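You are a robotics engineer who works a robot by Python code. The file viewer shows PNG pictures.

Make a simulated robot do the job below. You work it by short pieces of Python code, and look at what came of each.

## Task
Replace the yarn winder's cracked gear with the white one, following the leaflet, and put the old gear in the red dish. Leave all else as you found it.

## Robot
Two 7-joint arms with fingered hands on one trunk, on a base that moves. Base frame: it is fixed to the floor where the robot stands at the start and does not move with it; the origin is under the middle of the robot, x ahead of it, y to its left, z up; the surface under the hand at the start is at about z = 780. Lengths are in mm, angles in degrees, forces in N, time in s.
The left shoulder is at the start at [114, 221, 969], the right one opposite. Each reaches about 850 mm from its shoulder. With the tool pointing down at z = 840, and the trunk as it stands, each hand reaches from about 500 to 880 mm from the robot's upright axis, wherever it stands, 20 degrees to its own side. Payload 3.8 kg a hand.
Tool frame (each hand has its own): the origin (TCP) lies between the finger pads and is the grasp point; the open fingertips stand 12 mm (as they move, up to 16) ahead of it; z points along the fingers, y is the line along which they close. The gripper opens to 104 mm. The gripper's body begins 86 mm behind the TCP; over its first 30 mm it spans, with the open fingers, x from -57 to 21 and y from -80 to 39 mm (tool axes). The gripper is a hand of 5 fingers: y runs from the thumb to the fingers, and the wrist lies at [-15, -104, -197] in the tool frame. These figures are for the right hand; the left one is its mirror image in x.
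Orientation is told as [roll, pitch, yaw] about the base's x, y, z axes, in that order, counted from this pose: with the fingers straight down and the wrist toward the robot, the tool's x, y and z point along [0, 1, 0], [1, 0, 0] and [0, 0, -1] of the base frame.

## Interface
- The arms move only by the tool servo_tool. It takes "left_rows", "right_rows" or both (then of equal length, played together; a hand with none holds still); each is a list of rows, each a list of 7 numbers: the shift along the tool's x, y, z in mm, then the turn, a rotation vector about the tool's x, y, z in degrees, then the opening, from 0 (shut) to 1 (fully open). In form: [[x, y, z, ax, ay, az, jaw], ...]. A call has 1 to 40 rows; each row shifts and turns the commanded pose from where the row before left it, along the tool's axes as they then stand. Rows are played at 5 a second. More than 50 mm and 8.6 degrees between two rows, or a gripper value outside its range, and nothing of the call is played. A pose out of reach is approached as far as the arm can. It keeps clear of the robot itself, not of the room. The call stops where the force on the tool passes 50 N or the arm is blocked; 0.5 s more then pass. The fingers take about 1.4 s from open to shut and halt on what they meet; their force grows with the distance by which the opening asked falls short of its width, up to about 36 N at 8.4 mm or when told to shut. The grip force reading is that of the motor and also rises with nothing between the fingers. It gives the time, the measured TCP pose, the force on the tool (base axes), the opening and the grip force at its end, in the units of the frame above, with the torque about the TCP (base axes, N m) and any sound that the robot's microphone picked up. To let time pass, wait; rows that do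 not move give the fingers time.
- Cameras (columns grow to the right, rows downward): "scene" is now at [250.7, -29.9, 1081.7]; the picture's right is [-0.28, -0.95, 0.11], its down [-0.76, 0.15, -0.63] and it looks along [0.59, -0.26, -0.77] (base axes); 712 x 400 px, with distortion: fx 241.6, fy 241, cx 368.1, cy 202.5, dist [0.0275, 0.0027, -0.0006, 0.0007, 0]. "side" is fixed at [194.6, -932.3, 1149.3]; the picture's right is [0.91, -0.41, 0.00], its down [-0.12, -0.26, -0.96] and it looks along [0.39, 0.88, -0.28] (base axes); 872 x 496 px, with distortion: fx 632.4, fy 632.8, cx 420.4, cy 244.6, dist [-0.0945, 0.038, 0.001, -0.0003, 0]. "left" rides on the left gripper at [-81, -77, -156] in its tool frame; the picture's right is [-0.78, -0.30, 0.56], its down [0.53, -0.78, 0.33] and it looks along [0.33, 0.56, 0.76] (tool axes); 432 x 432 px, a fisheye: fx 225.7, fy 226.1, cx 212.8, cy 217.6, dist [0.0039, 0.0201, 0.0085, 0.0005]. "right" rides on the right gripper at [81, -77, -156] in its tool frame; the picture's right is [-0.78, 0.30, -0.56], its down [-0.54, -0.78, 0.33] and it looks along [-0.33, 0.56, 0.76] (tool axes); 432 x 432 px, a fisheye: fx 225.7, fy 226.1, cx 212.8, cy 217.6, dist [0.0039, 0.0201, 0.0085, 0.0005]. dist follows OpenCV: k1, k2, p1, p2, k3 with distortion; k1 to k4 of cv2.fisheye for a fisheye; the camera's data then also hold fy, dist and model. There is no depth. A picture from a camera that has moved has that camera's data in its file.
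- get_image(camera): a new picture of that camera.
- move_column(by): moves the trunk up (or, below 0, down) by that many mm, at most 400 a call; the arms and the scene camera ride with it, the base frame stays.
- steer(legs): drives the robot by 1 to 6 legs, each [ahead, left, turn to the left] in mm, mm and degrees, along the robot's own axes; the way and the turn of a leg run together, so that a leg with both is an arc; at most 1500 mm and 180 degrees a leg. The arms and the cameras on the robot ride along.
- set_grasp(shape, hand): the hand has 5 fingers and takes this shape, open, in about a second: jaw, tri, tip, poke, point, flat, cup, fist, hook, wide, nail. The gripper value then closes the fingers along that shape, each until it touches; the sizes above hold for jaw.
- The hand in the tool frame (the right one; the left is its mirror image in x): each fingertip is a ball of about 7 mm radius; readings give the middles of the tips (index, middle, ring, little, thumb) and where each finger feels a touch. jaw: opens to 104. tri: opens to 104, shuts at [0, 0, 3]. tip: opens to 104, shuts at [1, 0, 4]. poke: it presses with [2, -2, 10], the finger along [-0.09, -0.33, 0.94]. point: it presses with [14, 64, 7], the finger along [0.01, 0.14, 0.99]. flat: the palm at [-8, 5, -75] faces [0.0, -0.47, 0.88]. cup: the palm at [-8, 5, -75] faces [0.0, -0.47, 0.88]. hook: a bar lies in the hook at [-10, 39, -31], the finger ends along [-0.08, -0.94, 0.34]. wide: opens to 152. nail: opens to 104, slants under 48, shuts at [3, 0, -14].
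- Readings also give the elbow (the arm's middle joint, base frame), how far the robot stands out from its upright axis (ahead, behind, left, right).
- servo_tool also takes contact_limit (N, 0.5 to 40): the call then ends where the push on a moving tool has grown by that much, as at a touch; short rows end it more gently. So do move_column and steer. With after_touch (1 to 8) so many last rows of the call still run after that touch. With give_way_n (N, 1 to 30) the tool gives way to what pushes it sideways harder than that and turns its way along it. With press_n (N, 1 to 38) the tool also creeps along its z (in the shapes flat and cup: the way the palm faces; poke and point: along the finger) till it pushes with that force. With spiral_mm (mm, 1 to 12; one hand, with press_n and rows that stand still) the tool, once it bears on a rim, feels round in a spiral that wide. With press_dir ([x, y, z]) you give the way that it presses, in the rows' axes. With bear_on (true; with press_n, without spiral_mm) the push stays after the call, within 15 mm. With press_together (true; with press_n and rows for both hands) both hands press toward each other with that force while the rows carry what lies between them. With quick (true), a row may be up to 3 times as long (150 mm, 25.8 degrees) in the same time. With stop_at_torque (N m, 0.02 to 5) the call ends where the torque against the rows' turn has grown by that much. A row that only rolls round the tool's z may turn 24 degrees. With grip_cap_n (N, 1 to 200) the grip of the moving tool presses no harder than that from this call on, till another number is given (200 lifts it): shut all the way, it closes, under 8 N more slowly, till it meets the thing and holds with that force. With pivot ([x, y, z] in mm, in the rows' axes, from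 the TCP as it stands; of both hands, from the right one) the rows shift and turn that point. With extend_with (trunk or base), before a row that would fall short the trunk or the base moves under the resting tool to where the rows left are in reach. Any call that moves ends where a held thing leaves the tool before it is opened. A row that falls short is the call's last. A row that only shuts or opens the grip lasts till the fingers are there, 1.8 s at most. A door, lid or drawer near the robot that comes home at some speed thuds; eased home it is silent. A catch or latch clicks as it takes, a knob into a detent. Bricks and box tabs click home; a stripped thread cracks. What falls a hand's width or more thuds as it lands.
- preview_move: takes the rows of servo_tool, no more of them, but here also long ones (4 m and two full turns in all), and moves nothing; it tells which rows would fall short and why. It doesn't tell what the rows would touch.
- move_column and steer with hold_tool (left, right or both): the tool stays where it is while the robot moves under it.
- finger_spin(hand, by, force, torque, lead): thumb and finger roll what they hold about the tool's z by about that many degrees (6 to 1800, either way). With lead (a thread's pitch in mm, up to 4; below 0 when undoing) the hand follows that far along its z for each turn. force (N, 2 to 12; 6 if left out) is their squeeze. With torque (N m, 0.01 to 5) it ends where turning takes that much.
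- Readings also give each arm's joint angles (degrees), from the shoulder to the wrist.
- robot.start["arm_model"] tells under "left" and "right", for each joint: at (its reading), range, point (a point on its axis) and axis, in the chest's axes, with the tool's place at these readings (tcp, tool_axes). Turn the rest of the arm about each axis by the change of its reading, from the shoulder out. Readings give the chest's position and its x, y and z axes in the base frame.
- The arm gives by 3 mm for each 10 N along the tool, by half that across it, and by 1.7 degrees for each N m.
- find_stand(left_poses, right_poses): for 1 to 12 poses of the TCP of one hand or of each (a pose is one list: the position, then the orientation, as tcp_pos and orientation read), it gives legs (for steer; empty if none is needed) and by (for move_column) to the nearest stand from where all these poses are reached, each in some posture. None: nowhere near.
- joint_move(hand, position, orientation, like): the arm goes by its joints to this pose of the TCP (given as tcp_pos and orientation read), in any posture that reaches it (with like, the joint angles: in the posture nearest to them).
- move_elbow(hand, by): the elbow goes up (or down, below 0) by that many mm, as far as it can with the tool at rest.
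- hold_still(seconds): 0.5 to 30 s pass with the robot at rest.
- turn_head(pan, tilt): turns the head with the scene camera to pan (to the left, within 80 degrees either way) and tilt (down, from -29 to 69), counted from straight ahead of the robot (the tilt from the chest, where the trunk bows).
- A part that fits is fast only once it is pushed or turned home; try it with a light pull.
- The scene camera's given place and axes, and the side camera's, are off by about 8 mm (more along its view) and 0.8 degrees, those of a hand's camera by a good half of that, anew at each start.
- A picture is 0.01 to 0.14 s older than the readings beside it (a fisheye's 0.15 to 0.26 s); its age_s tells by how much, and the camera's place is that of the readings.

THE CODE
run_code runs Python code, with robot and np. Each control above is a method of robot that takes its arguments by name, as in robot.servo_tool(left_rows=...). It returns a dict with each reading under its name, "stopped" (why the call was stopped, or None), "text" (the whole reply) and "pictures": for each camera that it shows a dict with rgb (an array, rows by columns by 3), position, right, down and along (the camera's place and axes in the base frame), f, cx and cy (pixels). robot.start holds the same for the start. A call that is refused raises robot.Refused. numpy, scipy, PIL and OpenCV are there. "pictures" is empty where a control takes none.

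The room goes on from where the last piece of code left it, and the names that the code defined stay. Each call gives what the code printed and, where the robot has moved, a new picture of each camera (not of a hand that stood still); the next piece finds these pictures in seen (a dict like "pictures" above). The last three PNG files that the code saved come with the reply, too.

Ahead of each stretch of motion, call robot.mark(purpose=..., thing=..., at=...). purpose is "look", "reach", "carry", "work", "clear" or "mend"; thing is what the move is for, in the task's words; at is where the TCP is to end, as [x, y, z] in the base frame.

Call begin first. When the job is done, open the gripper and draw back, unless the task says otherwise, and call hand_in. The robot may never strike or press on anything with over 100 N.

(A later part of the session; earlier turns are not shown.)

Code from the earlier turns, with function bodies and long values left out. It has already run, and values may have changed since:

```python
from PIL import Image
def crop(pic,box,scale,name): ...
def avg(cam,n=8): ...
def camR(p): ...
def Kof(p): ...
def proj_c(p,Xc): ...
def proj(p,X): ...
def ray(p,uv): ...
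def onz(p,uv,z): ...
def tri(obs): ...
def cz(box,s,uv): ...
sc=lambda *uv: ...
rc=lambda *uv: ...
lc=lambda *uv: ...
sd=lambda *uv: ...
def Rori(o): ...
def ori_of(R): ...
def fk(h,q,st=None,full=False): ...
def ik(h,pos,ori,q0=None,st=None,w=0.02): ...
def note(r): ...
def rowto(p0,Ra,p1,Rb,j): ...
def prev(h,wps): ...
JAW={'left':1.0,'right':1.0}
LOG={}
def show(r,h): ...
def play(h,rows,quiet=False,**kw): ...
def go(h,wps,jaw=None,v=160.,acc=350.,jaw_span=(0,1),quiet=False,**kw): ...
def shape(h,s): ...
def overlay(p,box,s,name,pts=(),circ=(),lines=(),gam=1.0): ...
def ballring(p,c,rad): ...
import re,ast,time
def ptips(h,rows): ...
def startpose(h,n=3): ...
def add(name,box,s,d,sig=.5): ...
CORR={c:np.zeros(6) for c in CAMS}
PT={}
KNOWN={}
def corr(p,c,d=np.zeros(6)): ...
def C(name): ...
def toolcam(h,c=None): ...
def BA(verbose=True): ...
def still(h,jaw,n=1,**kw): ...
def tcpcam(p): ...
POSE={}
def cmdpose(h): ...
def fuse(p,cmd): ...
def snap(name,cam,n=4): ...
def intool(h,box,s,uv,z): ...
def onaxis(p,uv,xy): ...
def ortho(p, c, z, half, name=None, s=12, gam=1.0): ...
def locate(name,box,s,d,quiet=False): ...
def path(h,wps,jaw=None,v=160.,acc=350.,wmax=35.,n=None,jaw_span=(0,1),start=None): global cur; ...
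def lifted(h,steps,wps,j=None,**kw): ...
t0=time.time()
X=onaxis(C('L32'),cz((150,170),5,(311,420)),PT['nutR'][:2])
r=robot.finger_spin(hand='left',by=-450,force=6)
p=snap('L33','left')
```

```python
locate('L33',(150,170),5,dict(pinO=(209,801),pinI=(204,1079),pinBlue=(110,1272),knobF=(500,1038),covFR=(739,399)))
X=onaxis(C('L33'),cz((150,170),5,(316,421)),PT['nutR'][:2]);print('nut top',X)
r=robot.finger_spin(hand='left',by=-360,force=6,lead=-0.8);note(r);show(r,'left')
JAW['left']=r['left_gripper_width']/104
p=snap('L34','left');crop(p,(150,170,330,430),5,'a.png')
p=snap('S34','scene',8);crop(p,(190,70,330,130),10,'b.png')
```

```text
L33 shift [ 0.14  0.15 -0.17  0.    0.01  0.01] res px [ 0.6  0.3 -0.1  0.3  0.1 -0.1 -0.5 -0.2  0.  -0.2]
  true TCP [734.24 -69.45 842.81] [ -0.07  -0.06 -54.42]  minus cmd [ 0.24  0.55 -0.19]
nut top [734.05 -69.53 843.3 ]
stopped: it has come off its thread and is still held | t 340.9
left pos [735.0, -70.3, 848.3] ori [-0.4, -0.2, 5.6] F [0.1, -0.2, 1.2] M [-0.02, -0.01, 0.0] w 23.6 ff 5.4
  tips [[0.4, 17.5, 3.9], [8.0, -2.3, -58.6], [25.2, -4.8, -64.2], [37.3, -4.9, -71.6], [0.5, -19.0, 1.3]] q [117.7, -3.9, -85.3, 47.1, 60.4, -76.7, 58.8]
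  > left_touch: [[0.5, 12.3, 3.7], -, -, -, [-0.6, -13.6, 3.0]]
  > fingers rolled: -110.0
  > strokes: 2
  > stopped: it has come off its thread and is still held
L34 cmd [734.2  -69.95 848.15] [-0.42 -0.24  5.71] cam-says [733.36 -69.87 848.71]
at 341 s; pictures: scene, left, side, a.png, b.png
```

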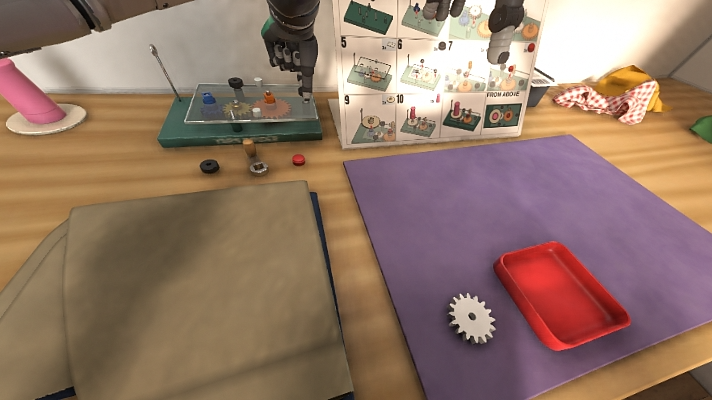

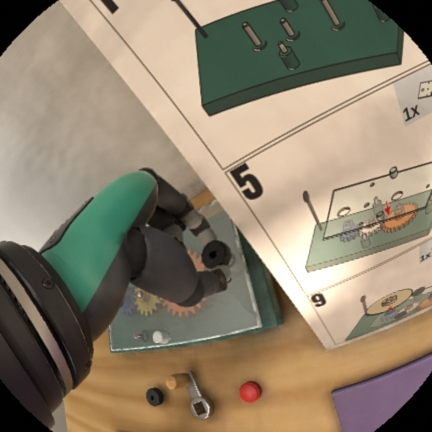

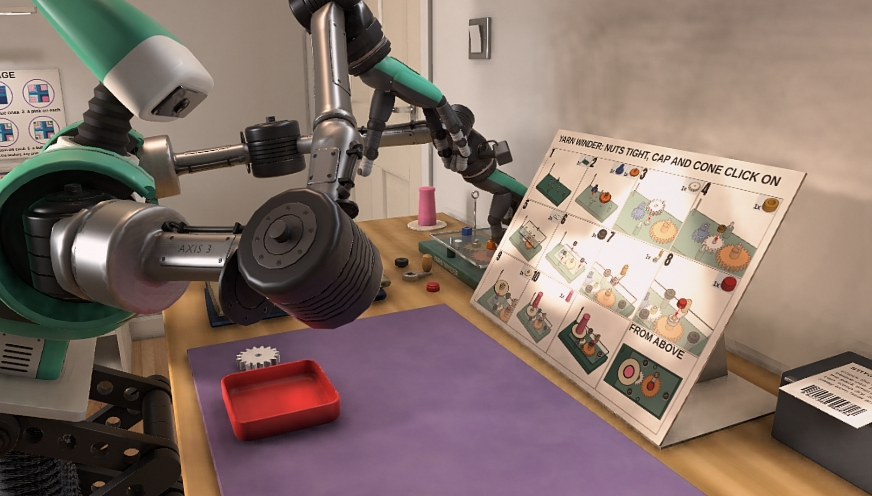

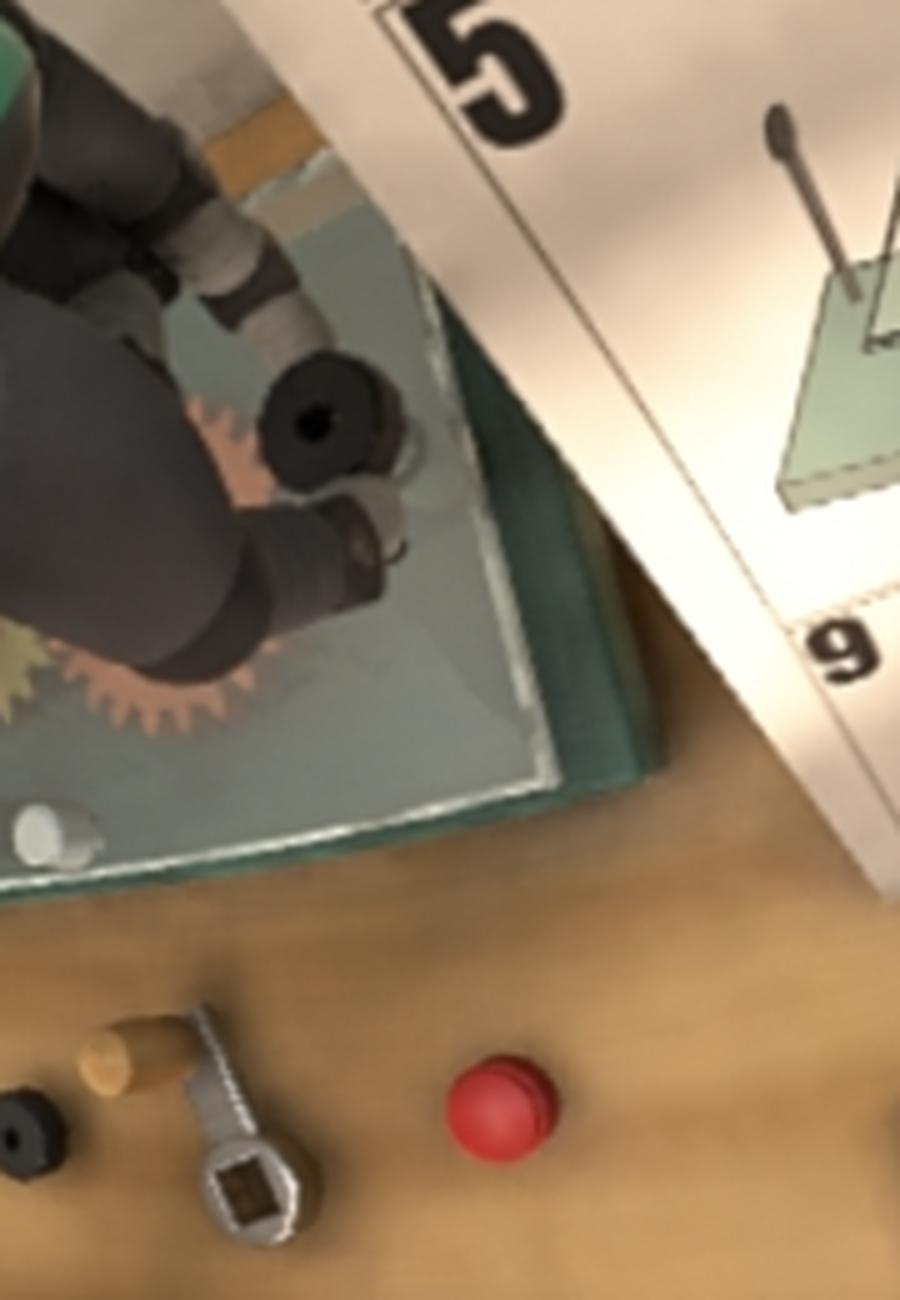

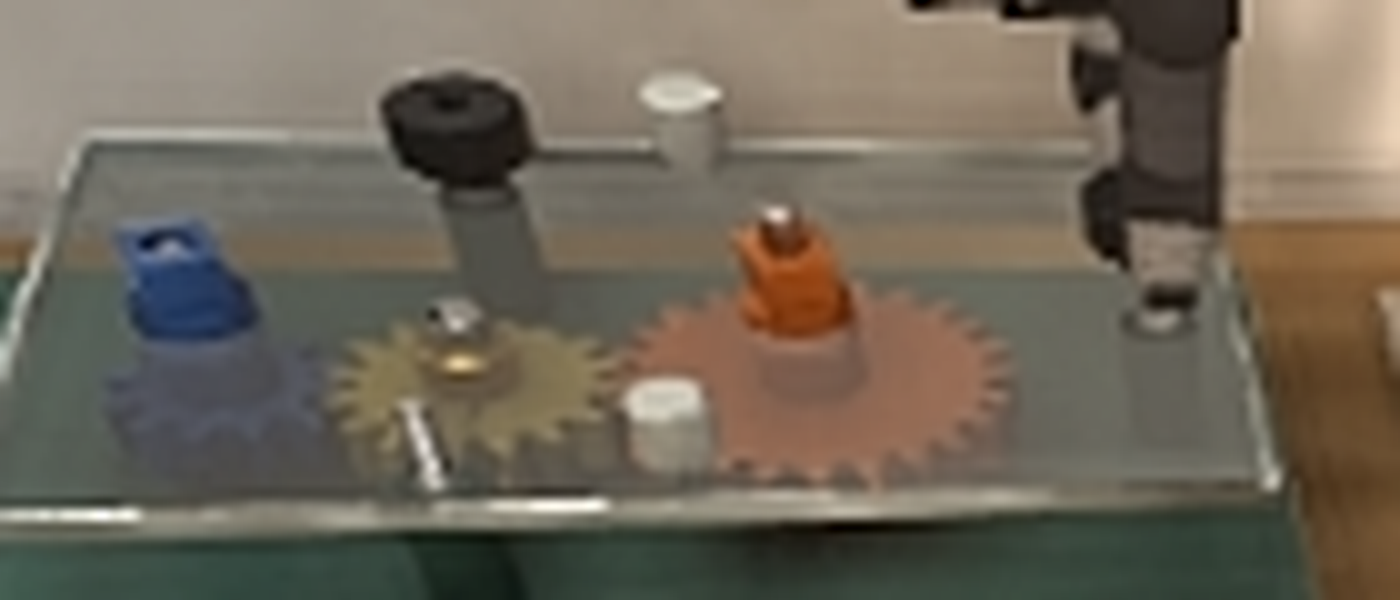

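```python
JAW['left']=0.0
robot.mark(purpose='carry',thing='right nut',at=[605,145,794])
wp=[([728,-60,870],[0,0,0]),([680,40,875],[0,0,-15]),([625,125,860],[0,0,-23]),([606,144,825],[0,0,-25]),([605,145,800],[0,0,-25])]
r=play('left',lifted('left',[2,4,6],wp,v=160),grip_cap_n=8,quiet=True)
r=play('left',[[0,0,2,0,0,0,0]]+[[0,0,1.2,0,0,0,0]]*7,contact_limit=2)
p=snap('L35','left');POSE['nutRpark']=p['cmd'];crop(p,(170,160,310,300),7,'a.png')
```

```text
stopped: stopped in row 8 (left hand): the force on the tool changed by as much as was asked; the commanded pose now lies on the row's line, as far along as the tool got | t 347.1
left pos [605.4, 145.7, 794.0] ori [0.0, -0.1, -25.0] F [0.2, -0.5, 1.2] M [0.01, 0.0, -0.05] w 22.3 ff 7.9
  tips [[-0.9, 16.5, 4.2], [8.0, -2.3, -58.6], [24.7, -3.6, -64.8], [37.3, -4.9, -71.6], [0.2, -18.5, 2.8]] q [105.5, 56.3, -79.6, 110.2, 70.0, -63.9, 31.9]
  > left_touch: [[0.0, 12.1, 3.9], -, -, -, [-0.9, -12.9, 3.9]]
  > left joints allow a turn about the tool's z of: [170.0, -160.0]
  > stopped in row 8 (left hand): the force on the tool changed by as much as was asked; the commanded pose now lies on the row's line, as far along as the tool got
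L35 cmd [605.   145.25 793.  ] [ -0.01   0.03 -25.02] cam-says [607.33 145.13 792.31]
at 347 s; pictures: scene, left, side, a.png
```

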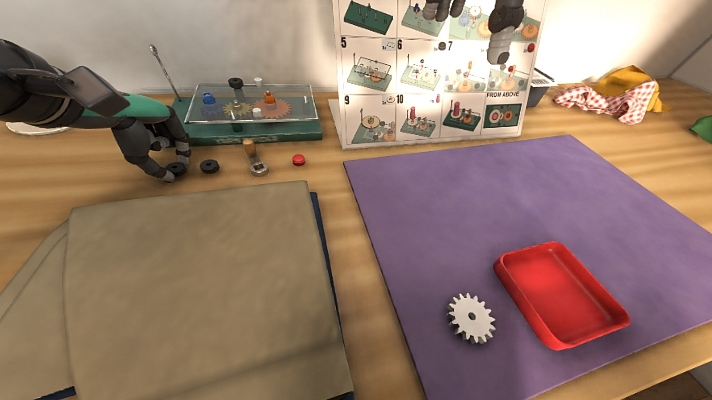

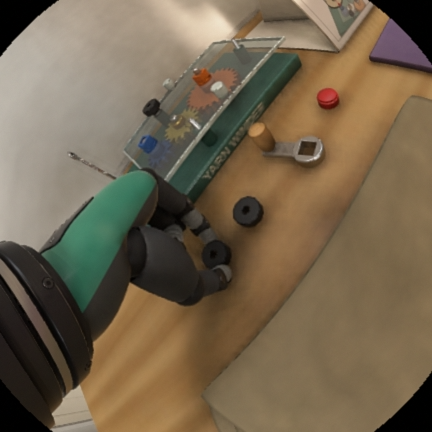

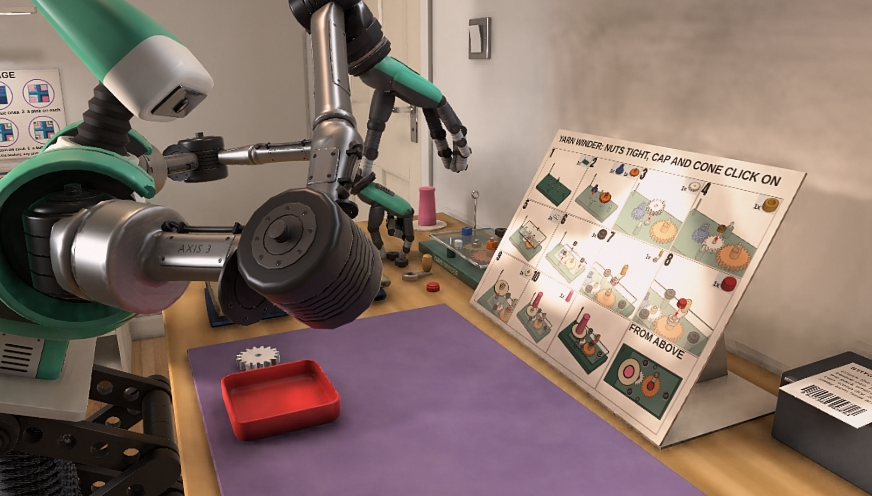

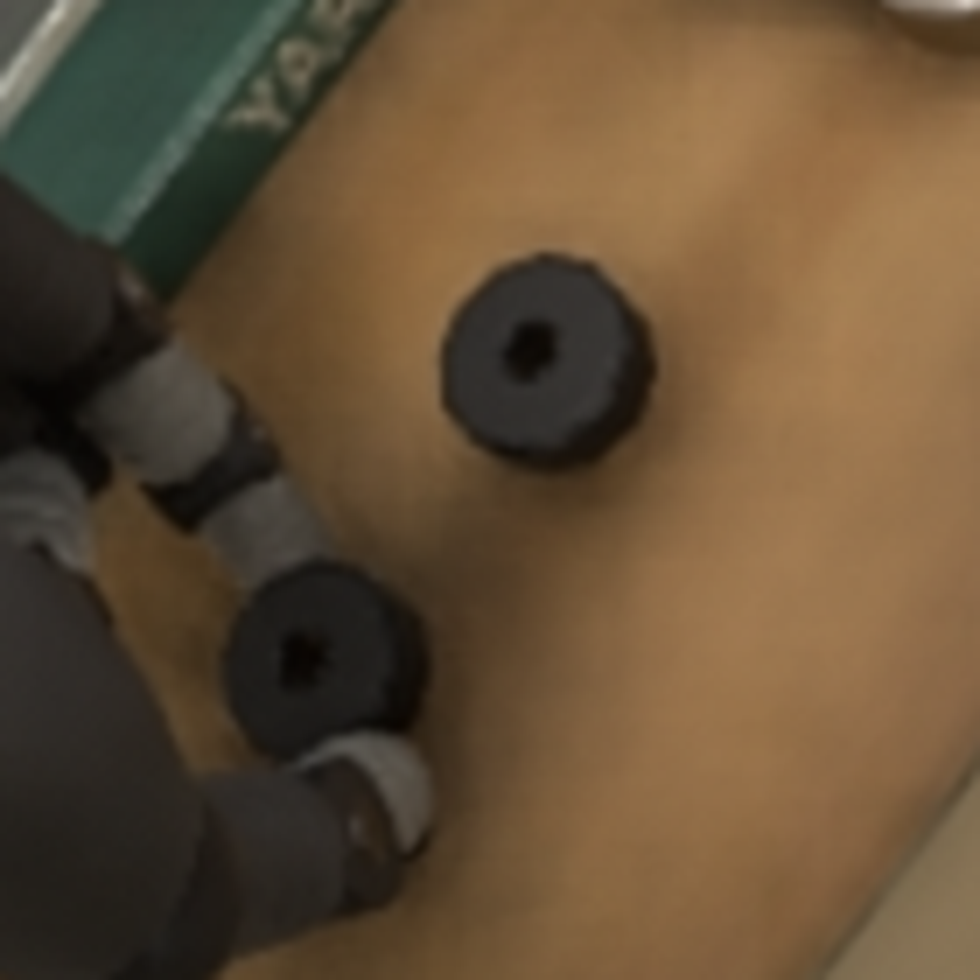

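```python
for uv in [(640,2),(1000,160),(1390,318)]: print('table back edge',onz(C('L22'),cz((200,130),6,uv),780.5))
crop(LOG['0side'],(460,10,500,70),14,'a.png');crop(LOG['0left'],(55,5,140,90),10,'b.png')
a=ortho(C('L22'),(850,20),780.5,60,s=8);b=ortho(C('L5'),(850,230),780.5,60,s=8);Image.fromarray(np.hstack([a,b])).save('c.png')
for y in (0,-10,-20):
    print(y,prev('left',[([640,120,875],[0,0,-20]),([789,55,875],[0,0,y]),([789.5,55,841],[0,0,y])]))
```

```text
table back edge [861.77  98.28 780.5 ]
table back edge [857.45  15.24 780.5 ]
table back edge [862.49 -58.05 780.5 ]
0 every row is in reach
left fingertips at the last pose, as now bent (base frame): [[805.0, 54.0, 837.0], [787.0, 63.0, 900.0], [785.0, 80.0, 906.0], [784.0, 92.0, 912.0], [770.0, 55.0, 838.0]]
-10 every row is in reach
left fingertips at the last pose, as now bent (base frame): [[805.0, 51.0, 837.0], [789.0, 63.0, 900.0], [790.0, 80.0, 906.0], [791.0, 92.0, 912.0], [771.0, 58.0, 838.0]]
-20 every row is in reach
left fingertips at the last pose, as now bent (base frame): [[804.0, 49.0, 837.0], [790.0, 63.0, 900.0], [794.0, 80.0, 906.0], [797.0, 92.0, 912.0], [772.0, 62.0, 838.0]]
at 347 s; pictures: scene, side, a.png, b.png, c.png
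```

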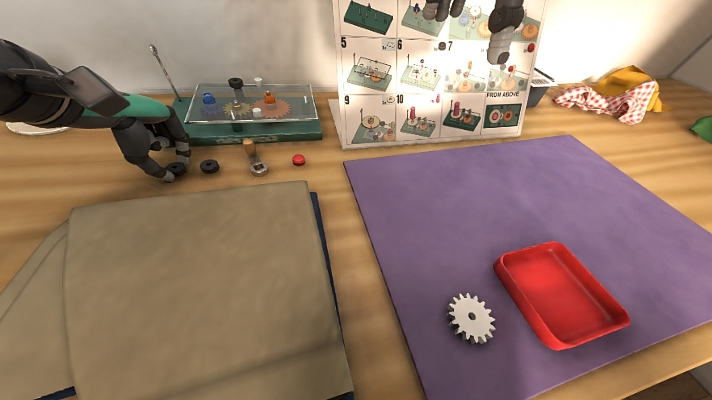

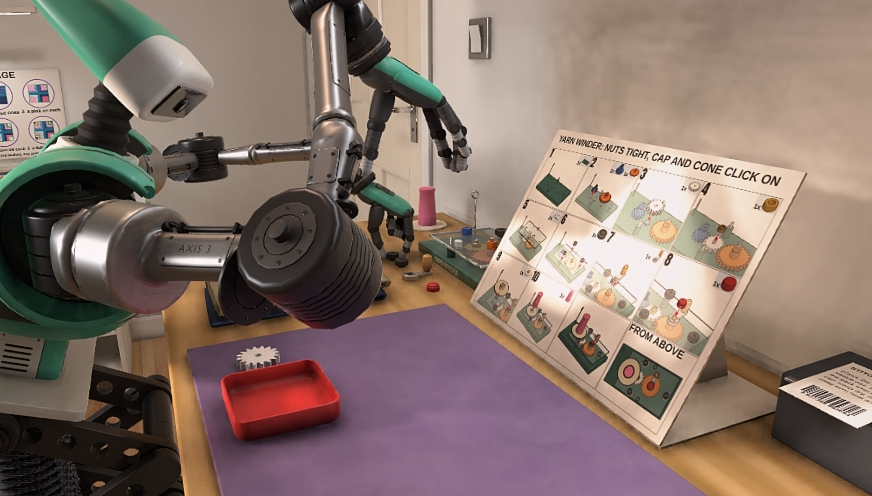

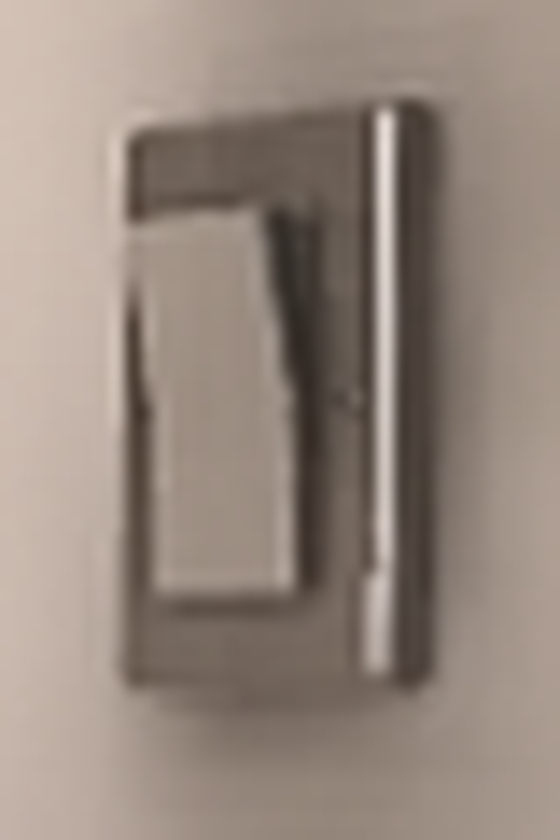

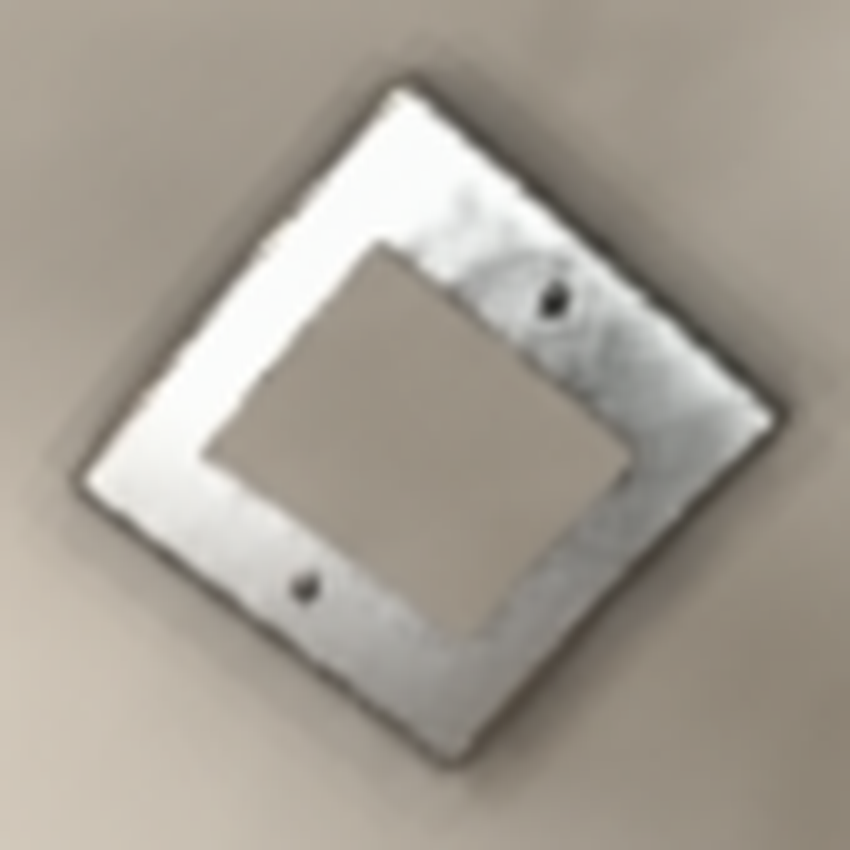

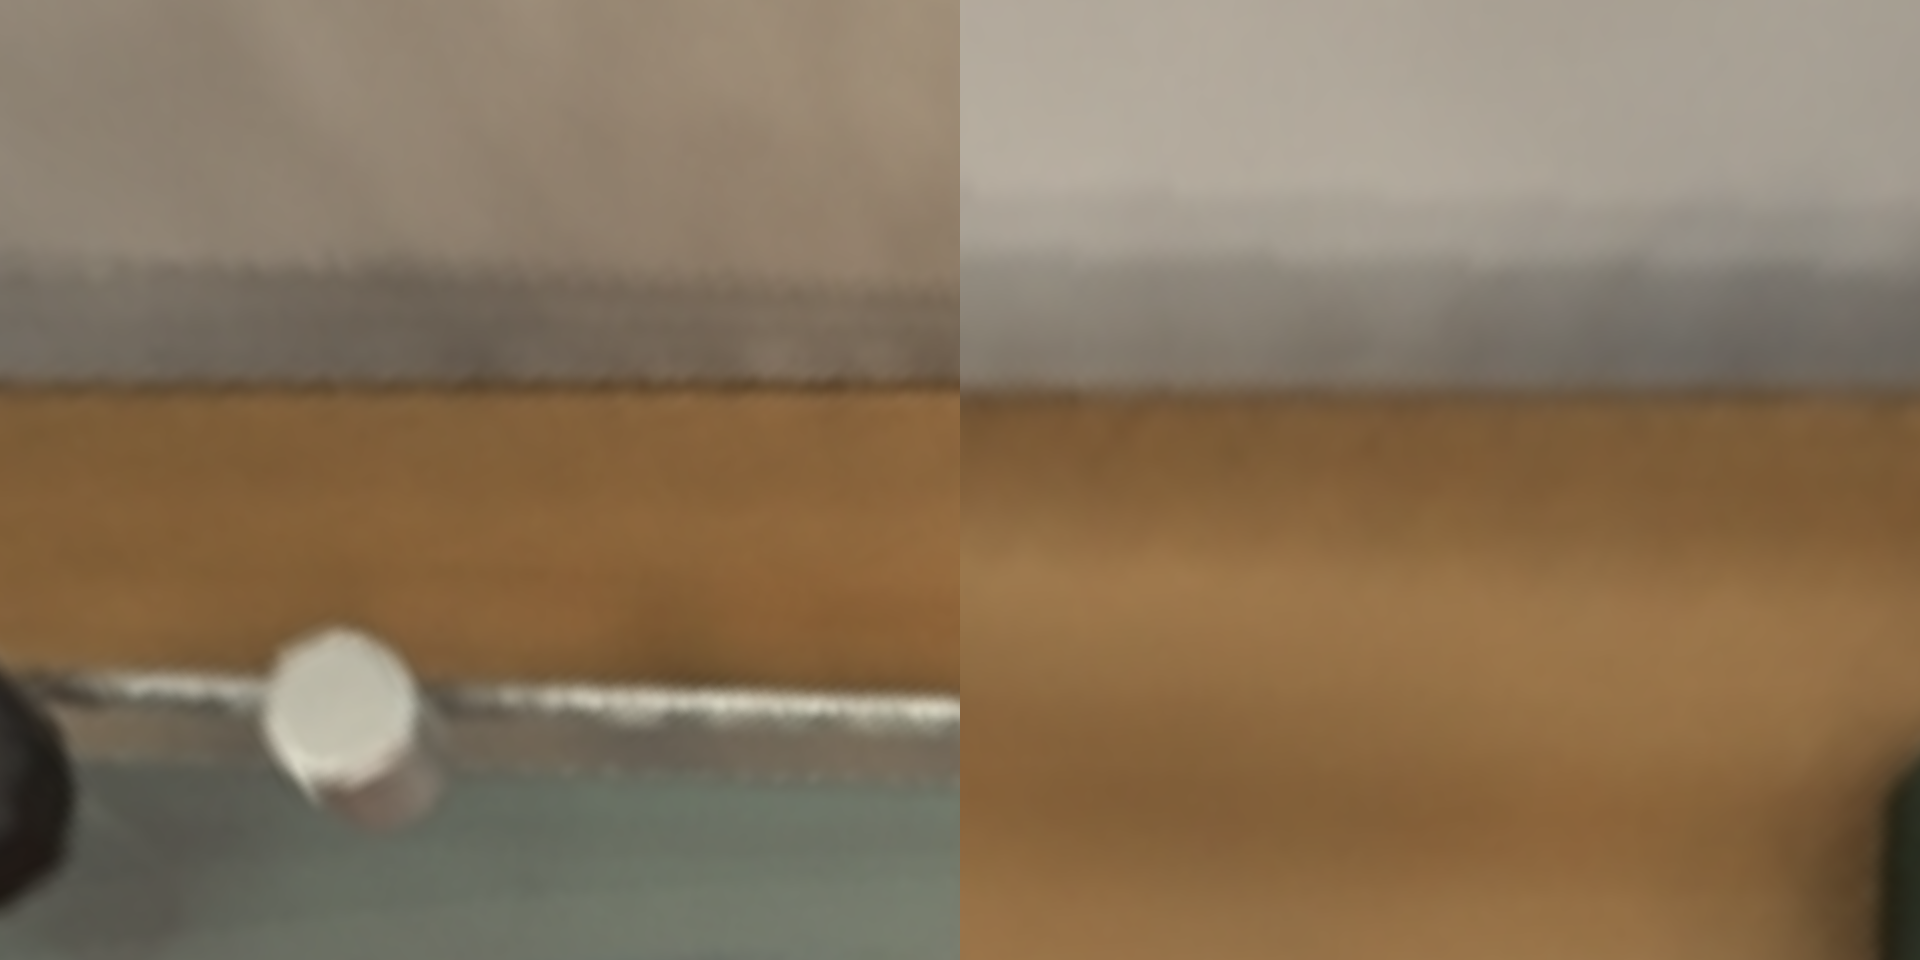

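```python
robot.mark(purpose='clear',thing='right nut',at=[605,145,825])
r=play('left',[[0,0,-0.3,0,0,0,0.26],[0,0,0,0,0,0,0.33]],quiet=True)
p=snap('L36','left')
robot.mark(purpose='reach',thing='back nut',at=[789.5,55,841.5])
wp=[([605,145,825],[0,0,-25]),([635,125,868],[0,0,-23]),([740,70,878],[0,0,-15]),([787,56,868],[0,0,-12]),([789.4,55,856],[0,0,-12])]
r=go('left',wp,v=150)
p=snap('L37','left');crop(p,(150,120,400,370),5,'a.png')
p=snap('D37','side',3);crop(p,(400,90,620,290),5,'b.png')
```

```text
L36 cmd [605.   145.35 793.  ] [  0.01   0.   -25.01] cam-says [607.37 145.14 791.78]
stopped: stopped in row 2 (left hand): the held thing left the tool; the commanded pose is now the measured one | t 349.4
left pos [607.0, 144.6, 793.5] ori [0.0, 0.0, -25.0] F [-0.5, -0.2, 1.0] M [0.06, -0.03, -0.02] w 33.6 ff 0.1
  tips [[0.0, 24.7, 3.8], [9.3, -3.9, -46.4], [25.4, -7.6, -55.9], [36.4, -7.4, -62.1], [1.3, -25.0, 3.7]] q [105.3, 56.2, -79.2, 110.0, 70.1, -64.2, 31.7]
  > left joints allow a turn about the tool's z of: [170.0, -160.0]
  > stopped in row 2 (left hand): the held thing left the tool; the commanded pose is now the measured one
L37 cmd [605.55 145.4  794.  ] [  0.03   0.06 -25.01] cam-says [605.71 145.73 793.84]
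at 349 s; pictures: scene, left, side, a.png, b.png
```

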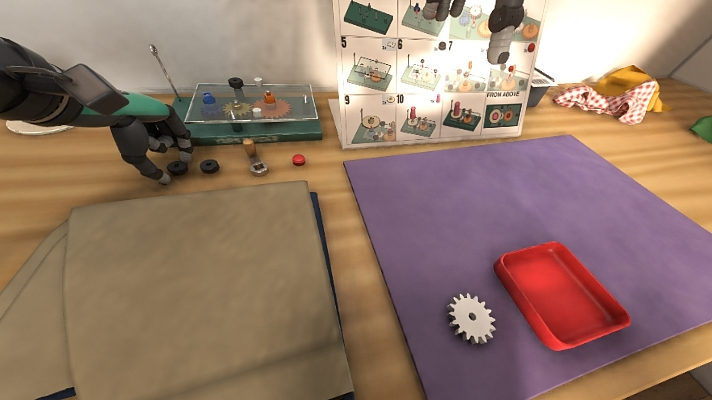

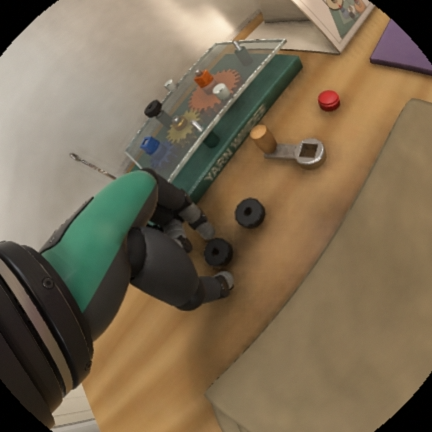

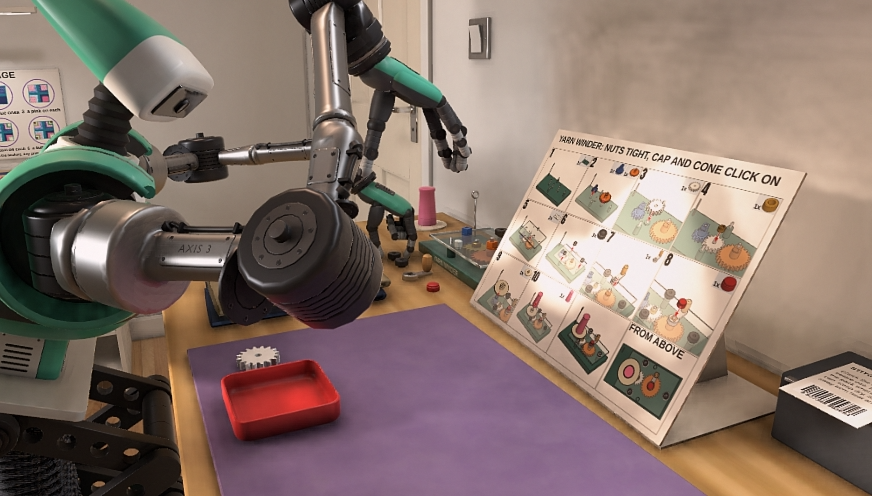

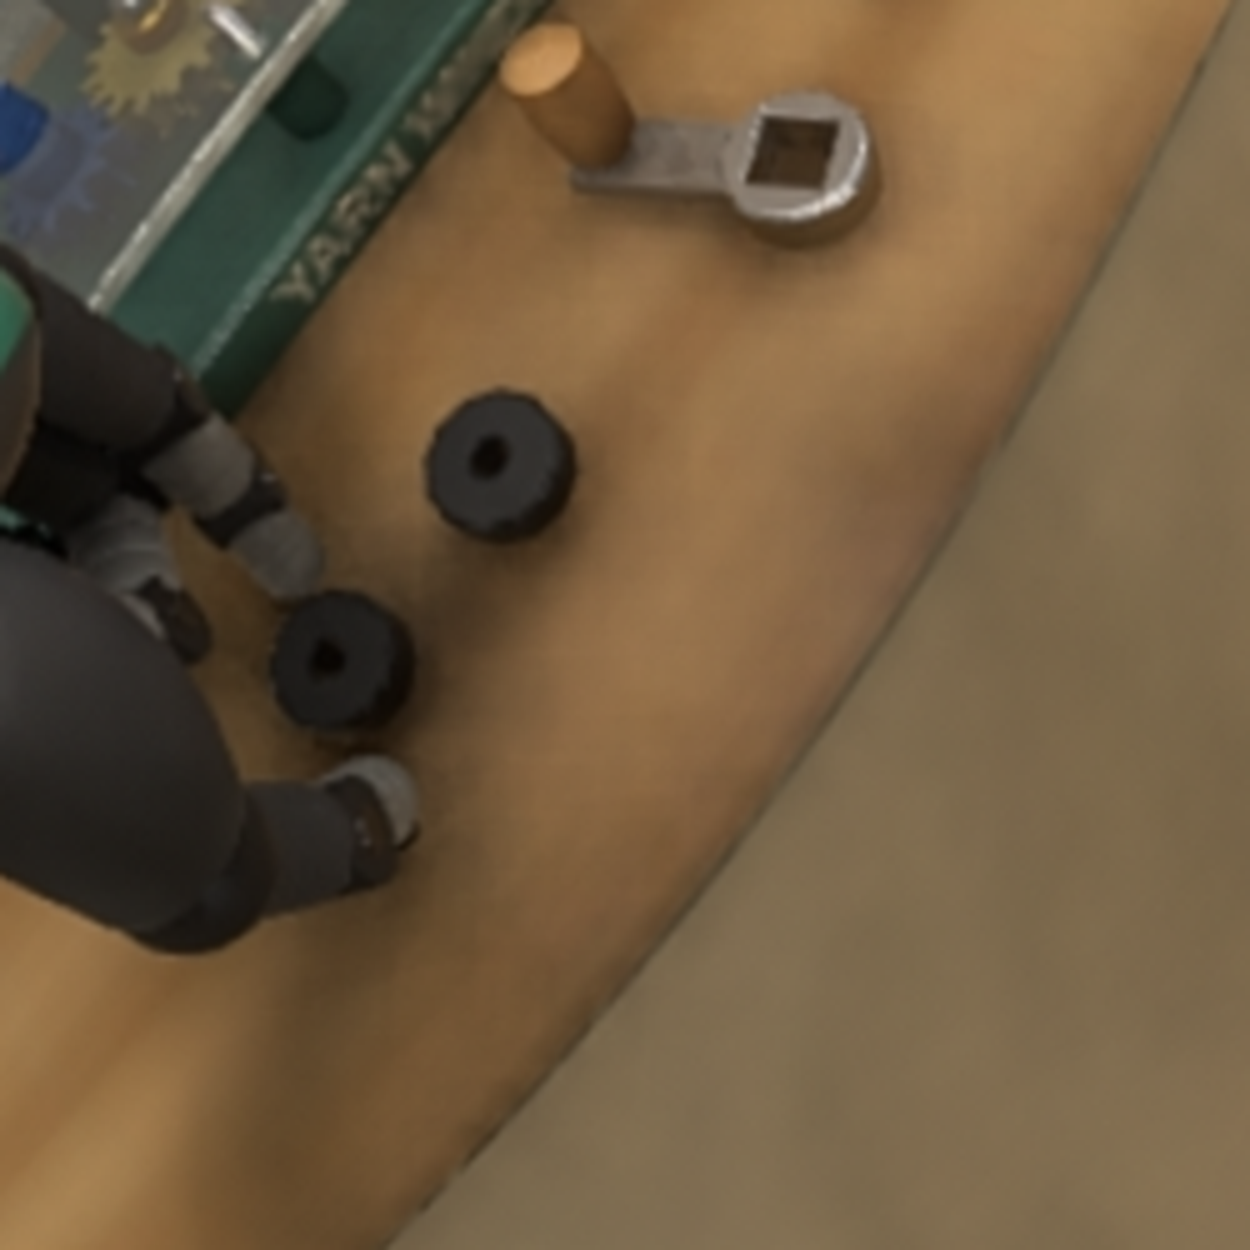

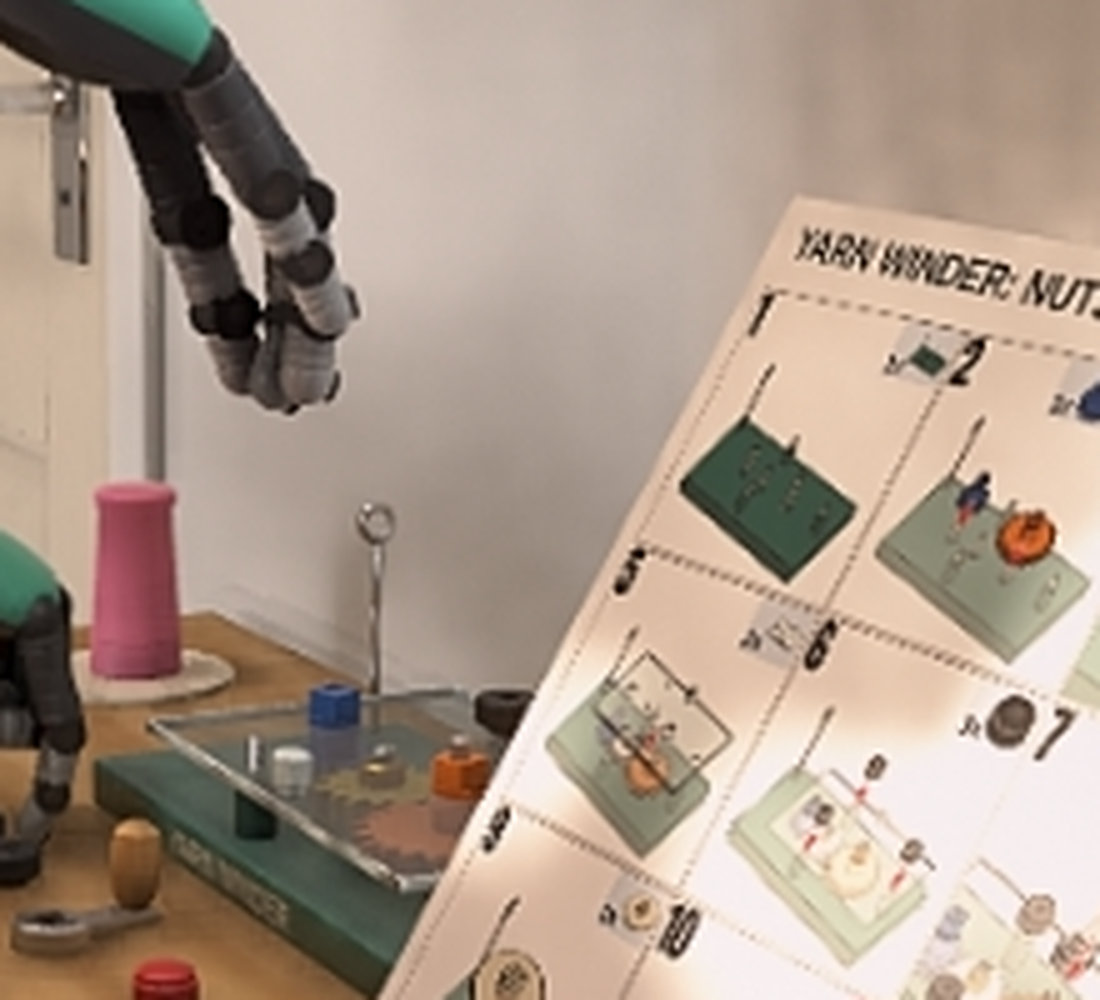

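```python
JAW['left']=0.33
r=go('left',wp,v=150)
p=snap('L38','left');crop(p,(150,120,400,370),5,'a.png')
p=snap('D38','side',3);crop(p,(400,90,620,290),5,'b.png')
```

```text
stopped: None | t 352.4
left pos [788.7, 56.6, 856.6] ori [0.1, -0.1, -12.2] F [0.6, -0.3, -0.7] M [-0.02, -0.02, 0.0] w 33.4 ff 0.2
  tips [[0.0, 24.7, 3.8], [9.3, -3.9, -46.4], [25.4, -7.6, -55.9], [36.4, -7.4, -62.1], [1.3, -25.0, 3.7]] q [115.0, 10.7, -77.6, 44.7, 69.0, -67.0, 23.0]
  > left joints allow a turn about the tool's z of: [30.0, -40.0]
L38 cmd [789.6   55.05 856.  ] [  0.    -0.01 -12.  ] cam-says [789.07  55.9  856.  ]
at 352 s; pictures: scene, left, side, a.png, b.png
```

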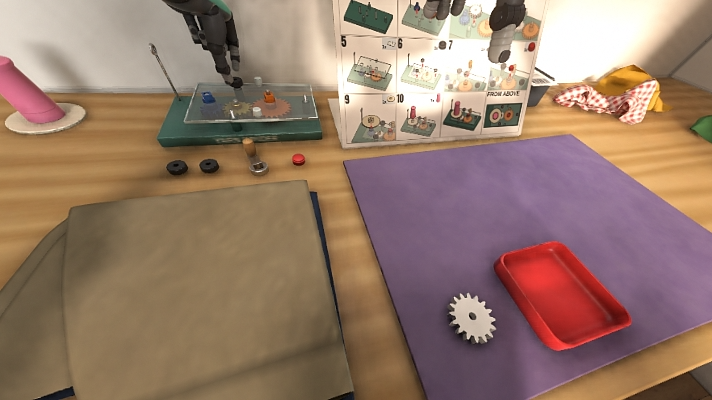

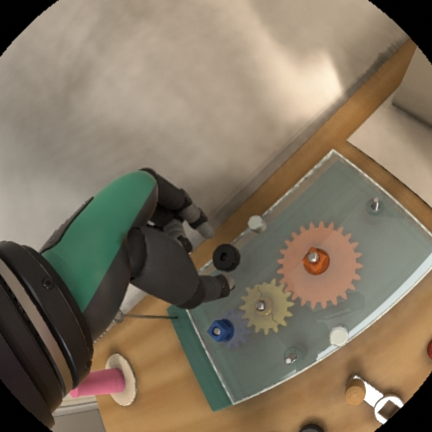

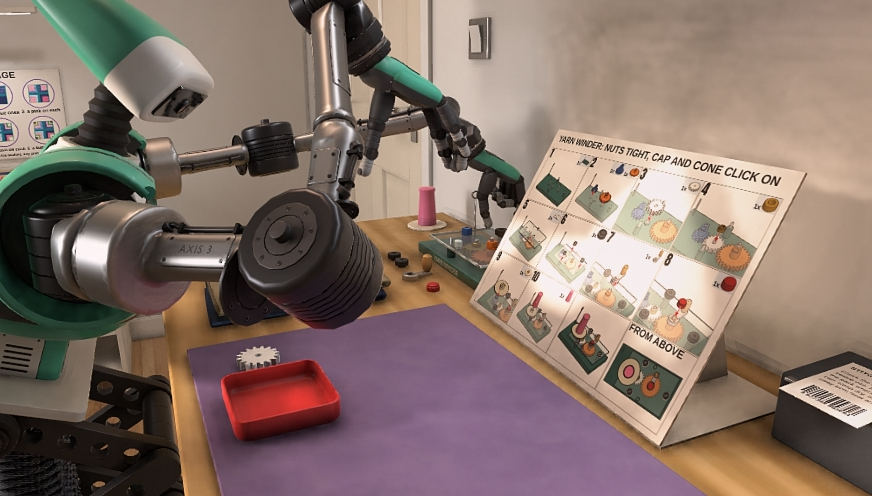

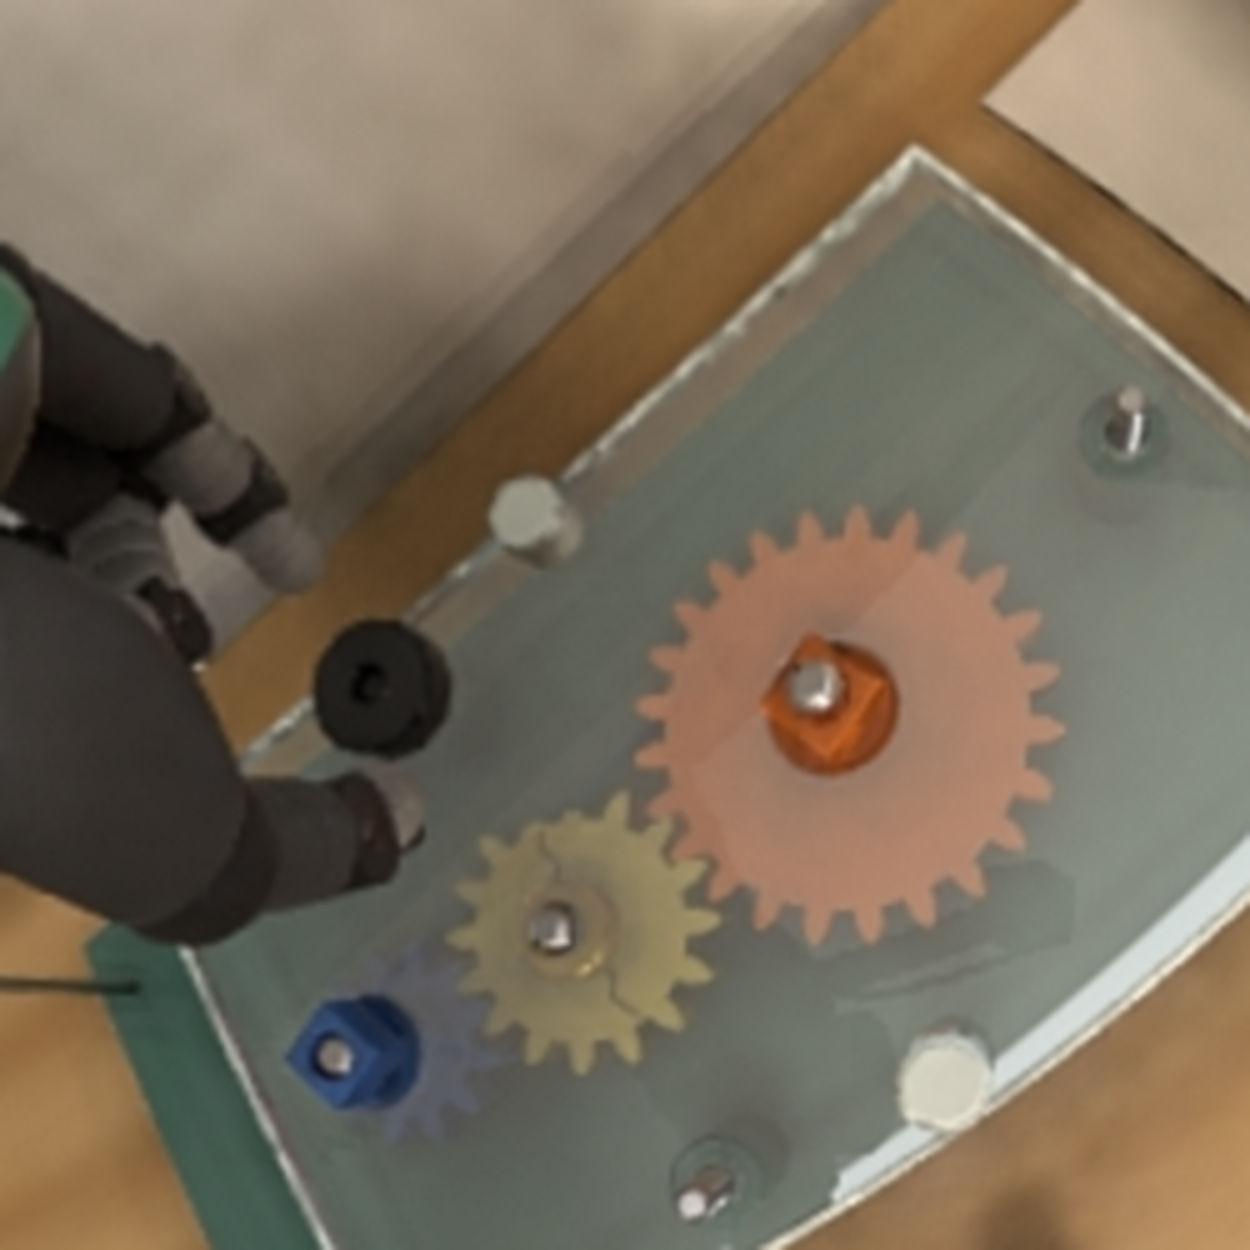

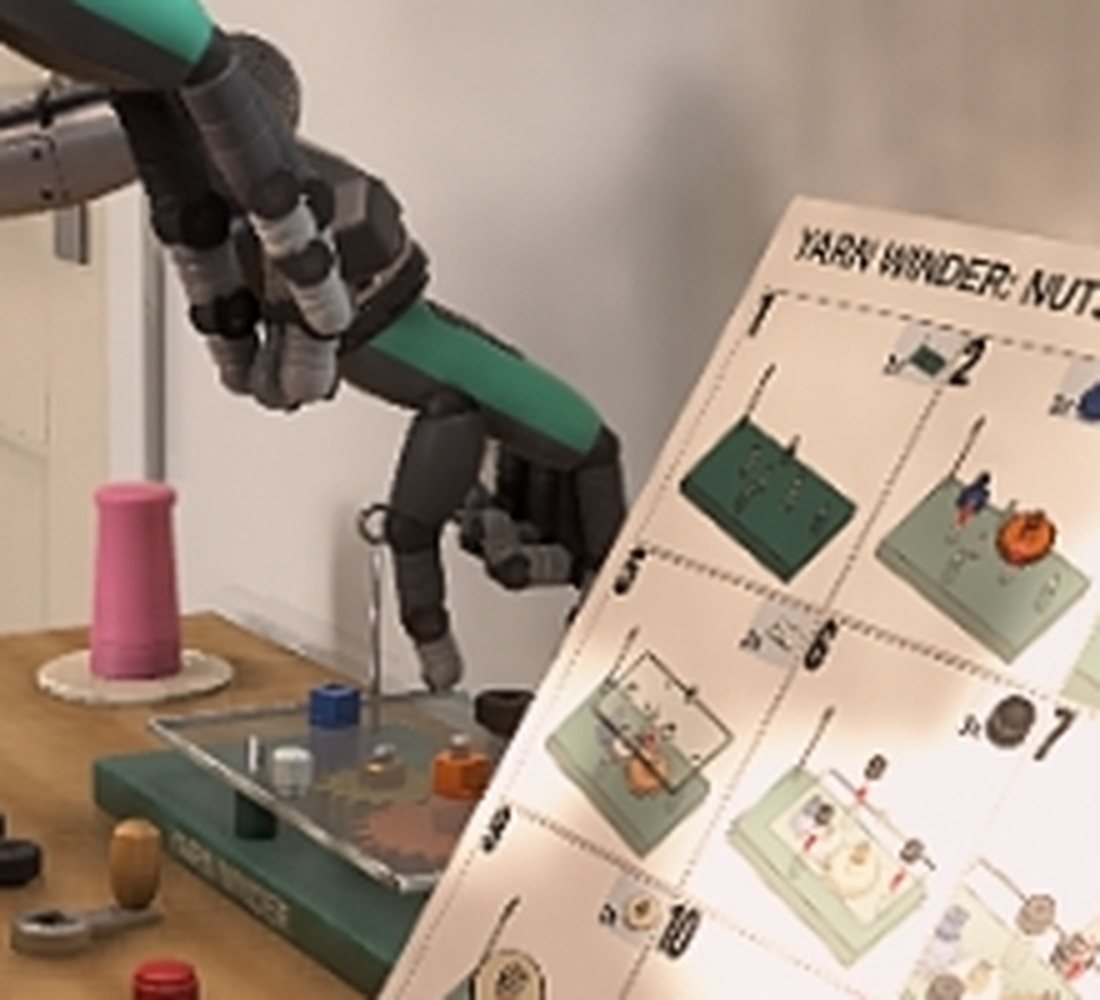

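```python
add('L38',(150,120),5,dict(nutB=(369,683),knobB=(528,512),knobF=(944,1082),covBR=(915,150),stand=(981,101),pinO=(816,687),pinI=(551,928),pinBlue=(335,1057),studF=(692,1203),studR=(1131,399)))
add('L32',(150,170),5,dict(pinO=(201,802),pinI=(197,1083),pinBlue=(103,1276),knobF=(494,1042),covFR=(738,396),studF=(402,1243)))
PT['studF']=np.array([*PT['nutF'][:2],838]);PT['studR']=np.array([*PT['nutR'][:2],838]);KNOWN['studR']=(PT['studR'].copy(),[1,1,.5])
BA(False);print({k:PT[k] for k in ['nutF','studF','nutR','studR','nutB','pinI','pinO','pinBlue','knobF','knobB']},CORR['left'])
print(intool('left',(150,120),5,(369,683),14.9))
r=go('left',[([789.6,54.8,841.5],[0,0,-12])],v=50,quiet=True)
robot.mark(purpose='work',thing='back nut',at=[789.5,55,844])
r=robot.finger_spin(hand='left',by=-540,force=10);note(r);show(r,'left')
JAW['left']=r['left_gripper_width']/104
p=snap('L39','left');crop(p,(150,120,400,370),5,'a.png')
```

```text
{'nutF': array([685.78,  58.26, 841.04]), 'studF': array([686.03,  58.68, 837.3 ]), 'nutR': array([733.8 , -70.13, 841.02]), 'studR': array([734.1 , -70.12, 838.02]), 'nutB': array([789.57,  54.84, 841.02]), 'pinI': array([737.7 ,  56.52, 826.08]), 'pinO': array([735.76,  -3.02, 845.62]), 'pinBlue': array([738.82,  98.06, 839.12]), 'knobF': array([679.57,  17.59, 841.39]), 'knobB': array([793.91,  13.86, 841.4 ])} [-0.23  5.83  0.88  0.08  0.35 -0.23]
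[-1.54  0.44 14.9 ]
stopped: None | t 380.6
left pos [788.3, 54.9, 843.2] ori [0.1, -0.1, -12.1] F [0.3, -0.1, -0.7] M [0.01, 0.01, -0.04] w 29.9 ff 0.0
  tips [[0.2, 23.5, 4.0], [7.6, -3.5, -50.7], [24.8, -6.1, -57.5], [35.5, -7.0, -64.9], [0.1, -22.6, 2.7]] q [113.8, 11.2, -79.5, 45.6, 69.5, -65.1, 24.0]
  > left_mean force: [-0.81, 0.31, 0.13]
  > right_mean force: [0.1, -0.08, -0.09]
  > fingers rolled: -519.0
  > strokes: 12
L39 cmd [789.5   54.75 842.  ] [  0.02   0.   -12.  ] cam-says [788.98  55.27 841.91]
at 381 s; pictures: scene, left, side, a.png
```

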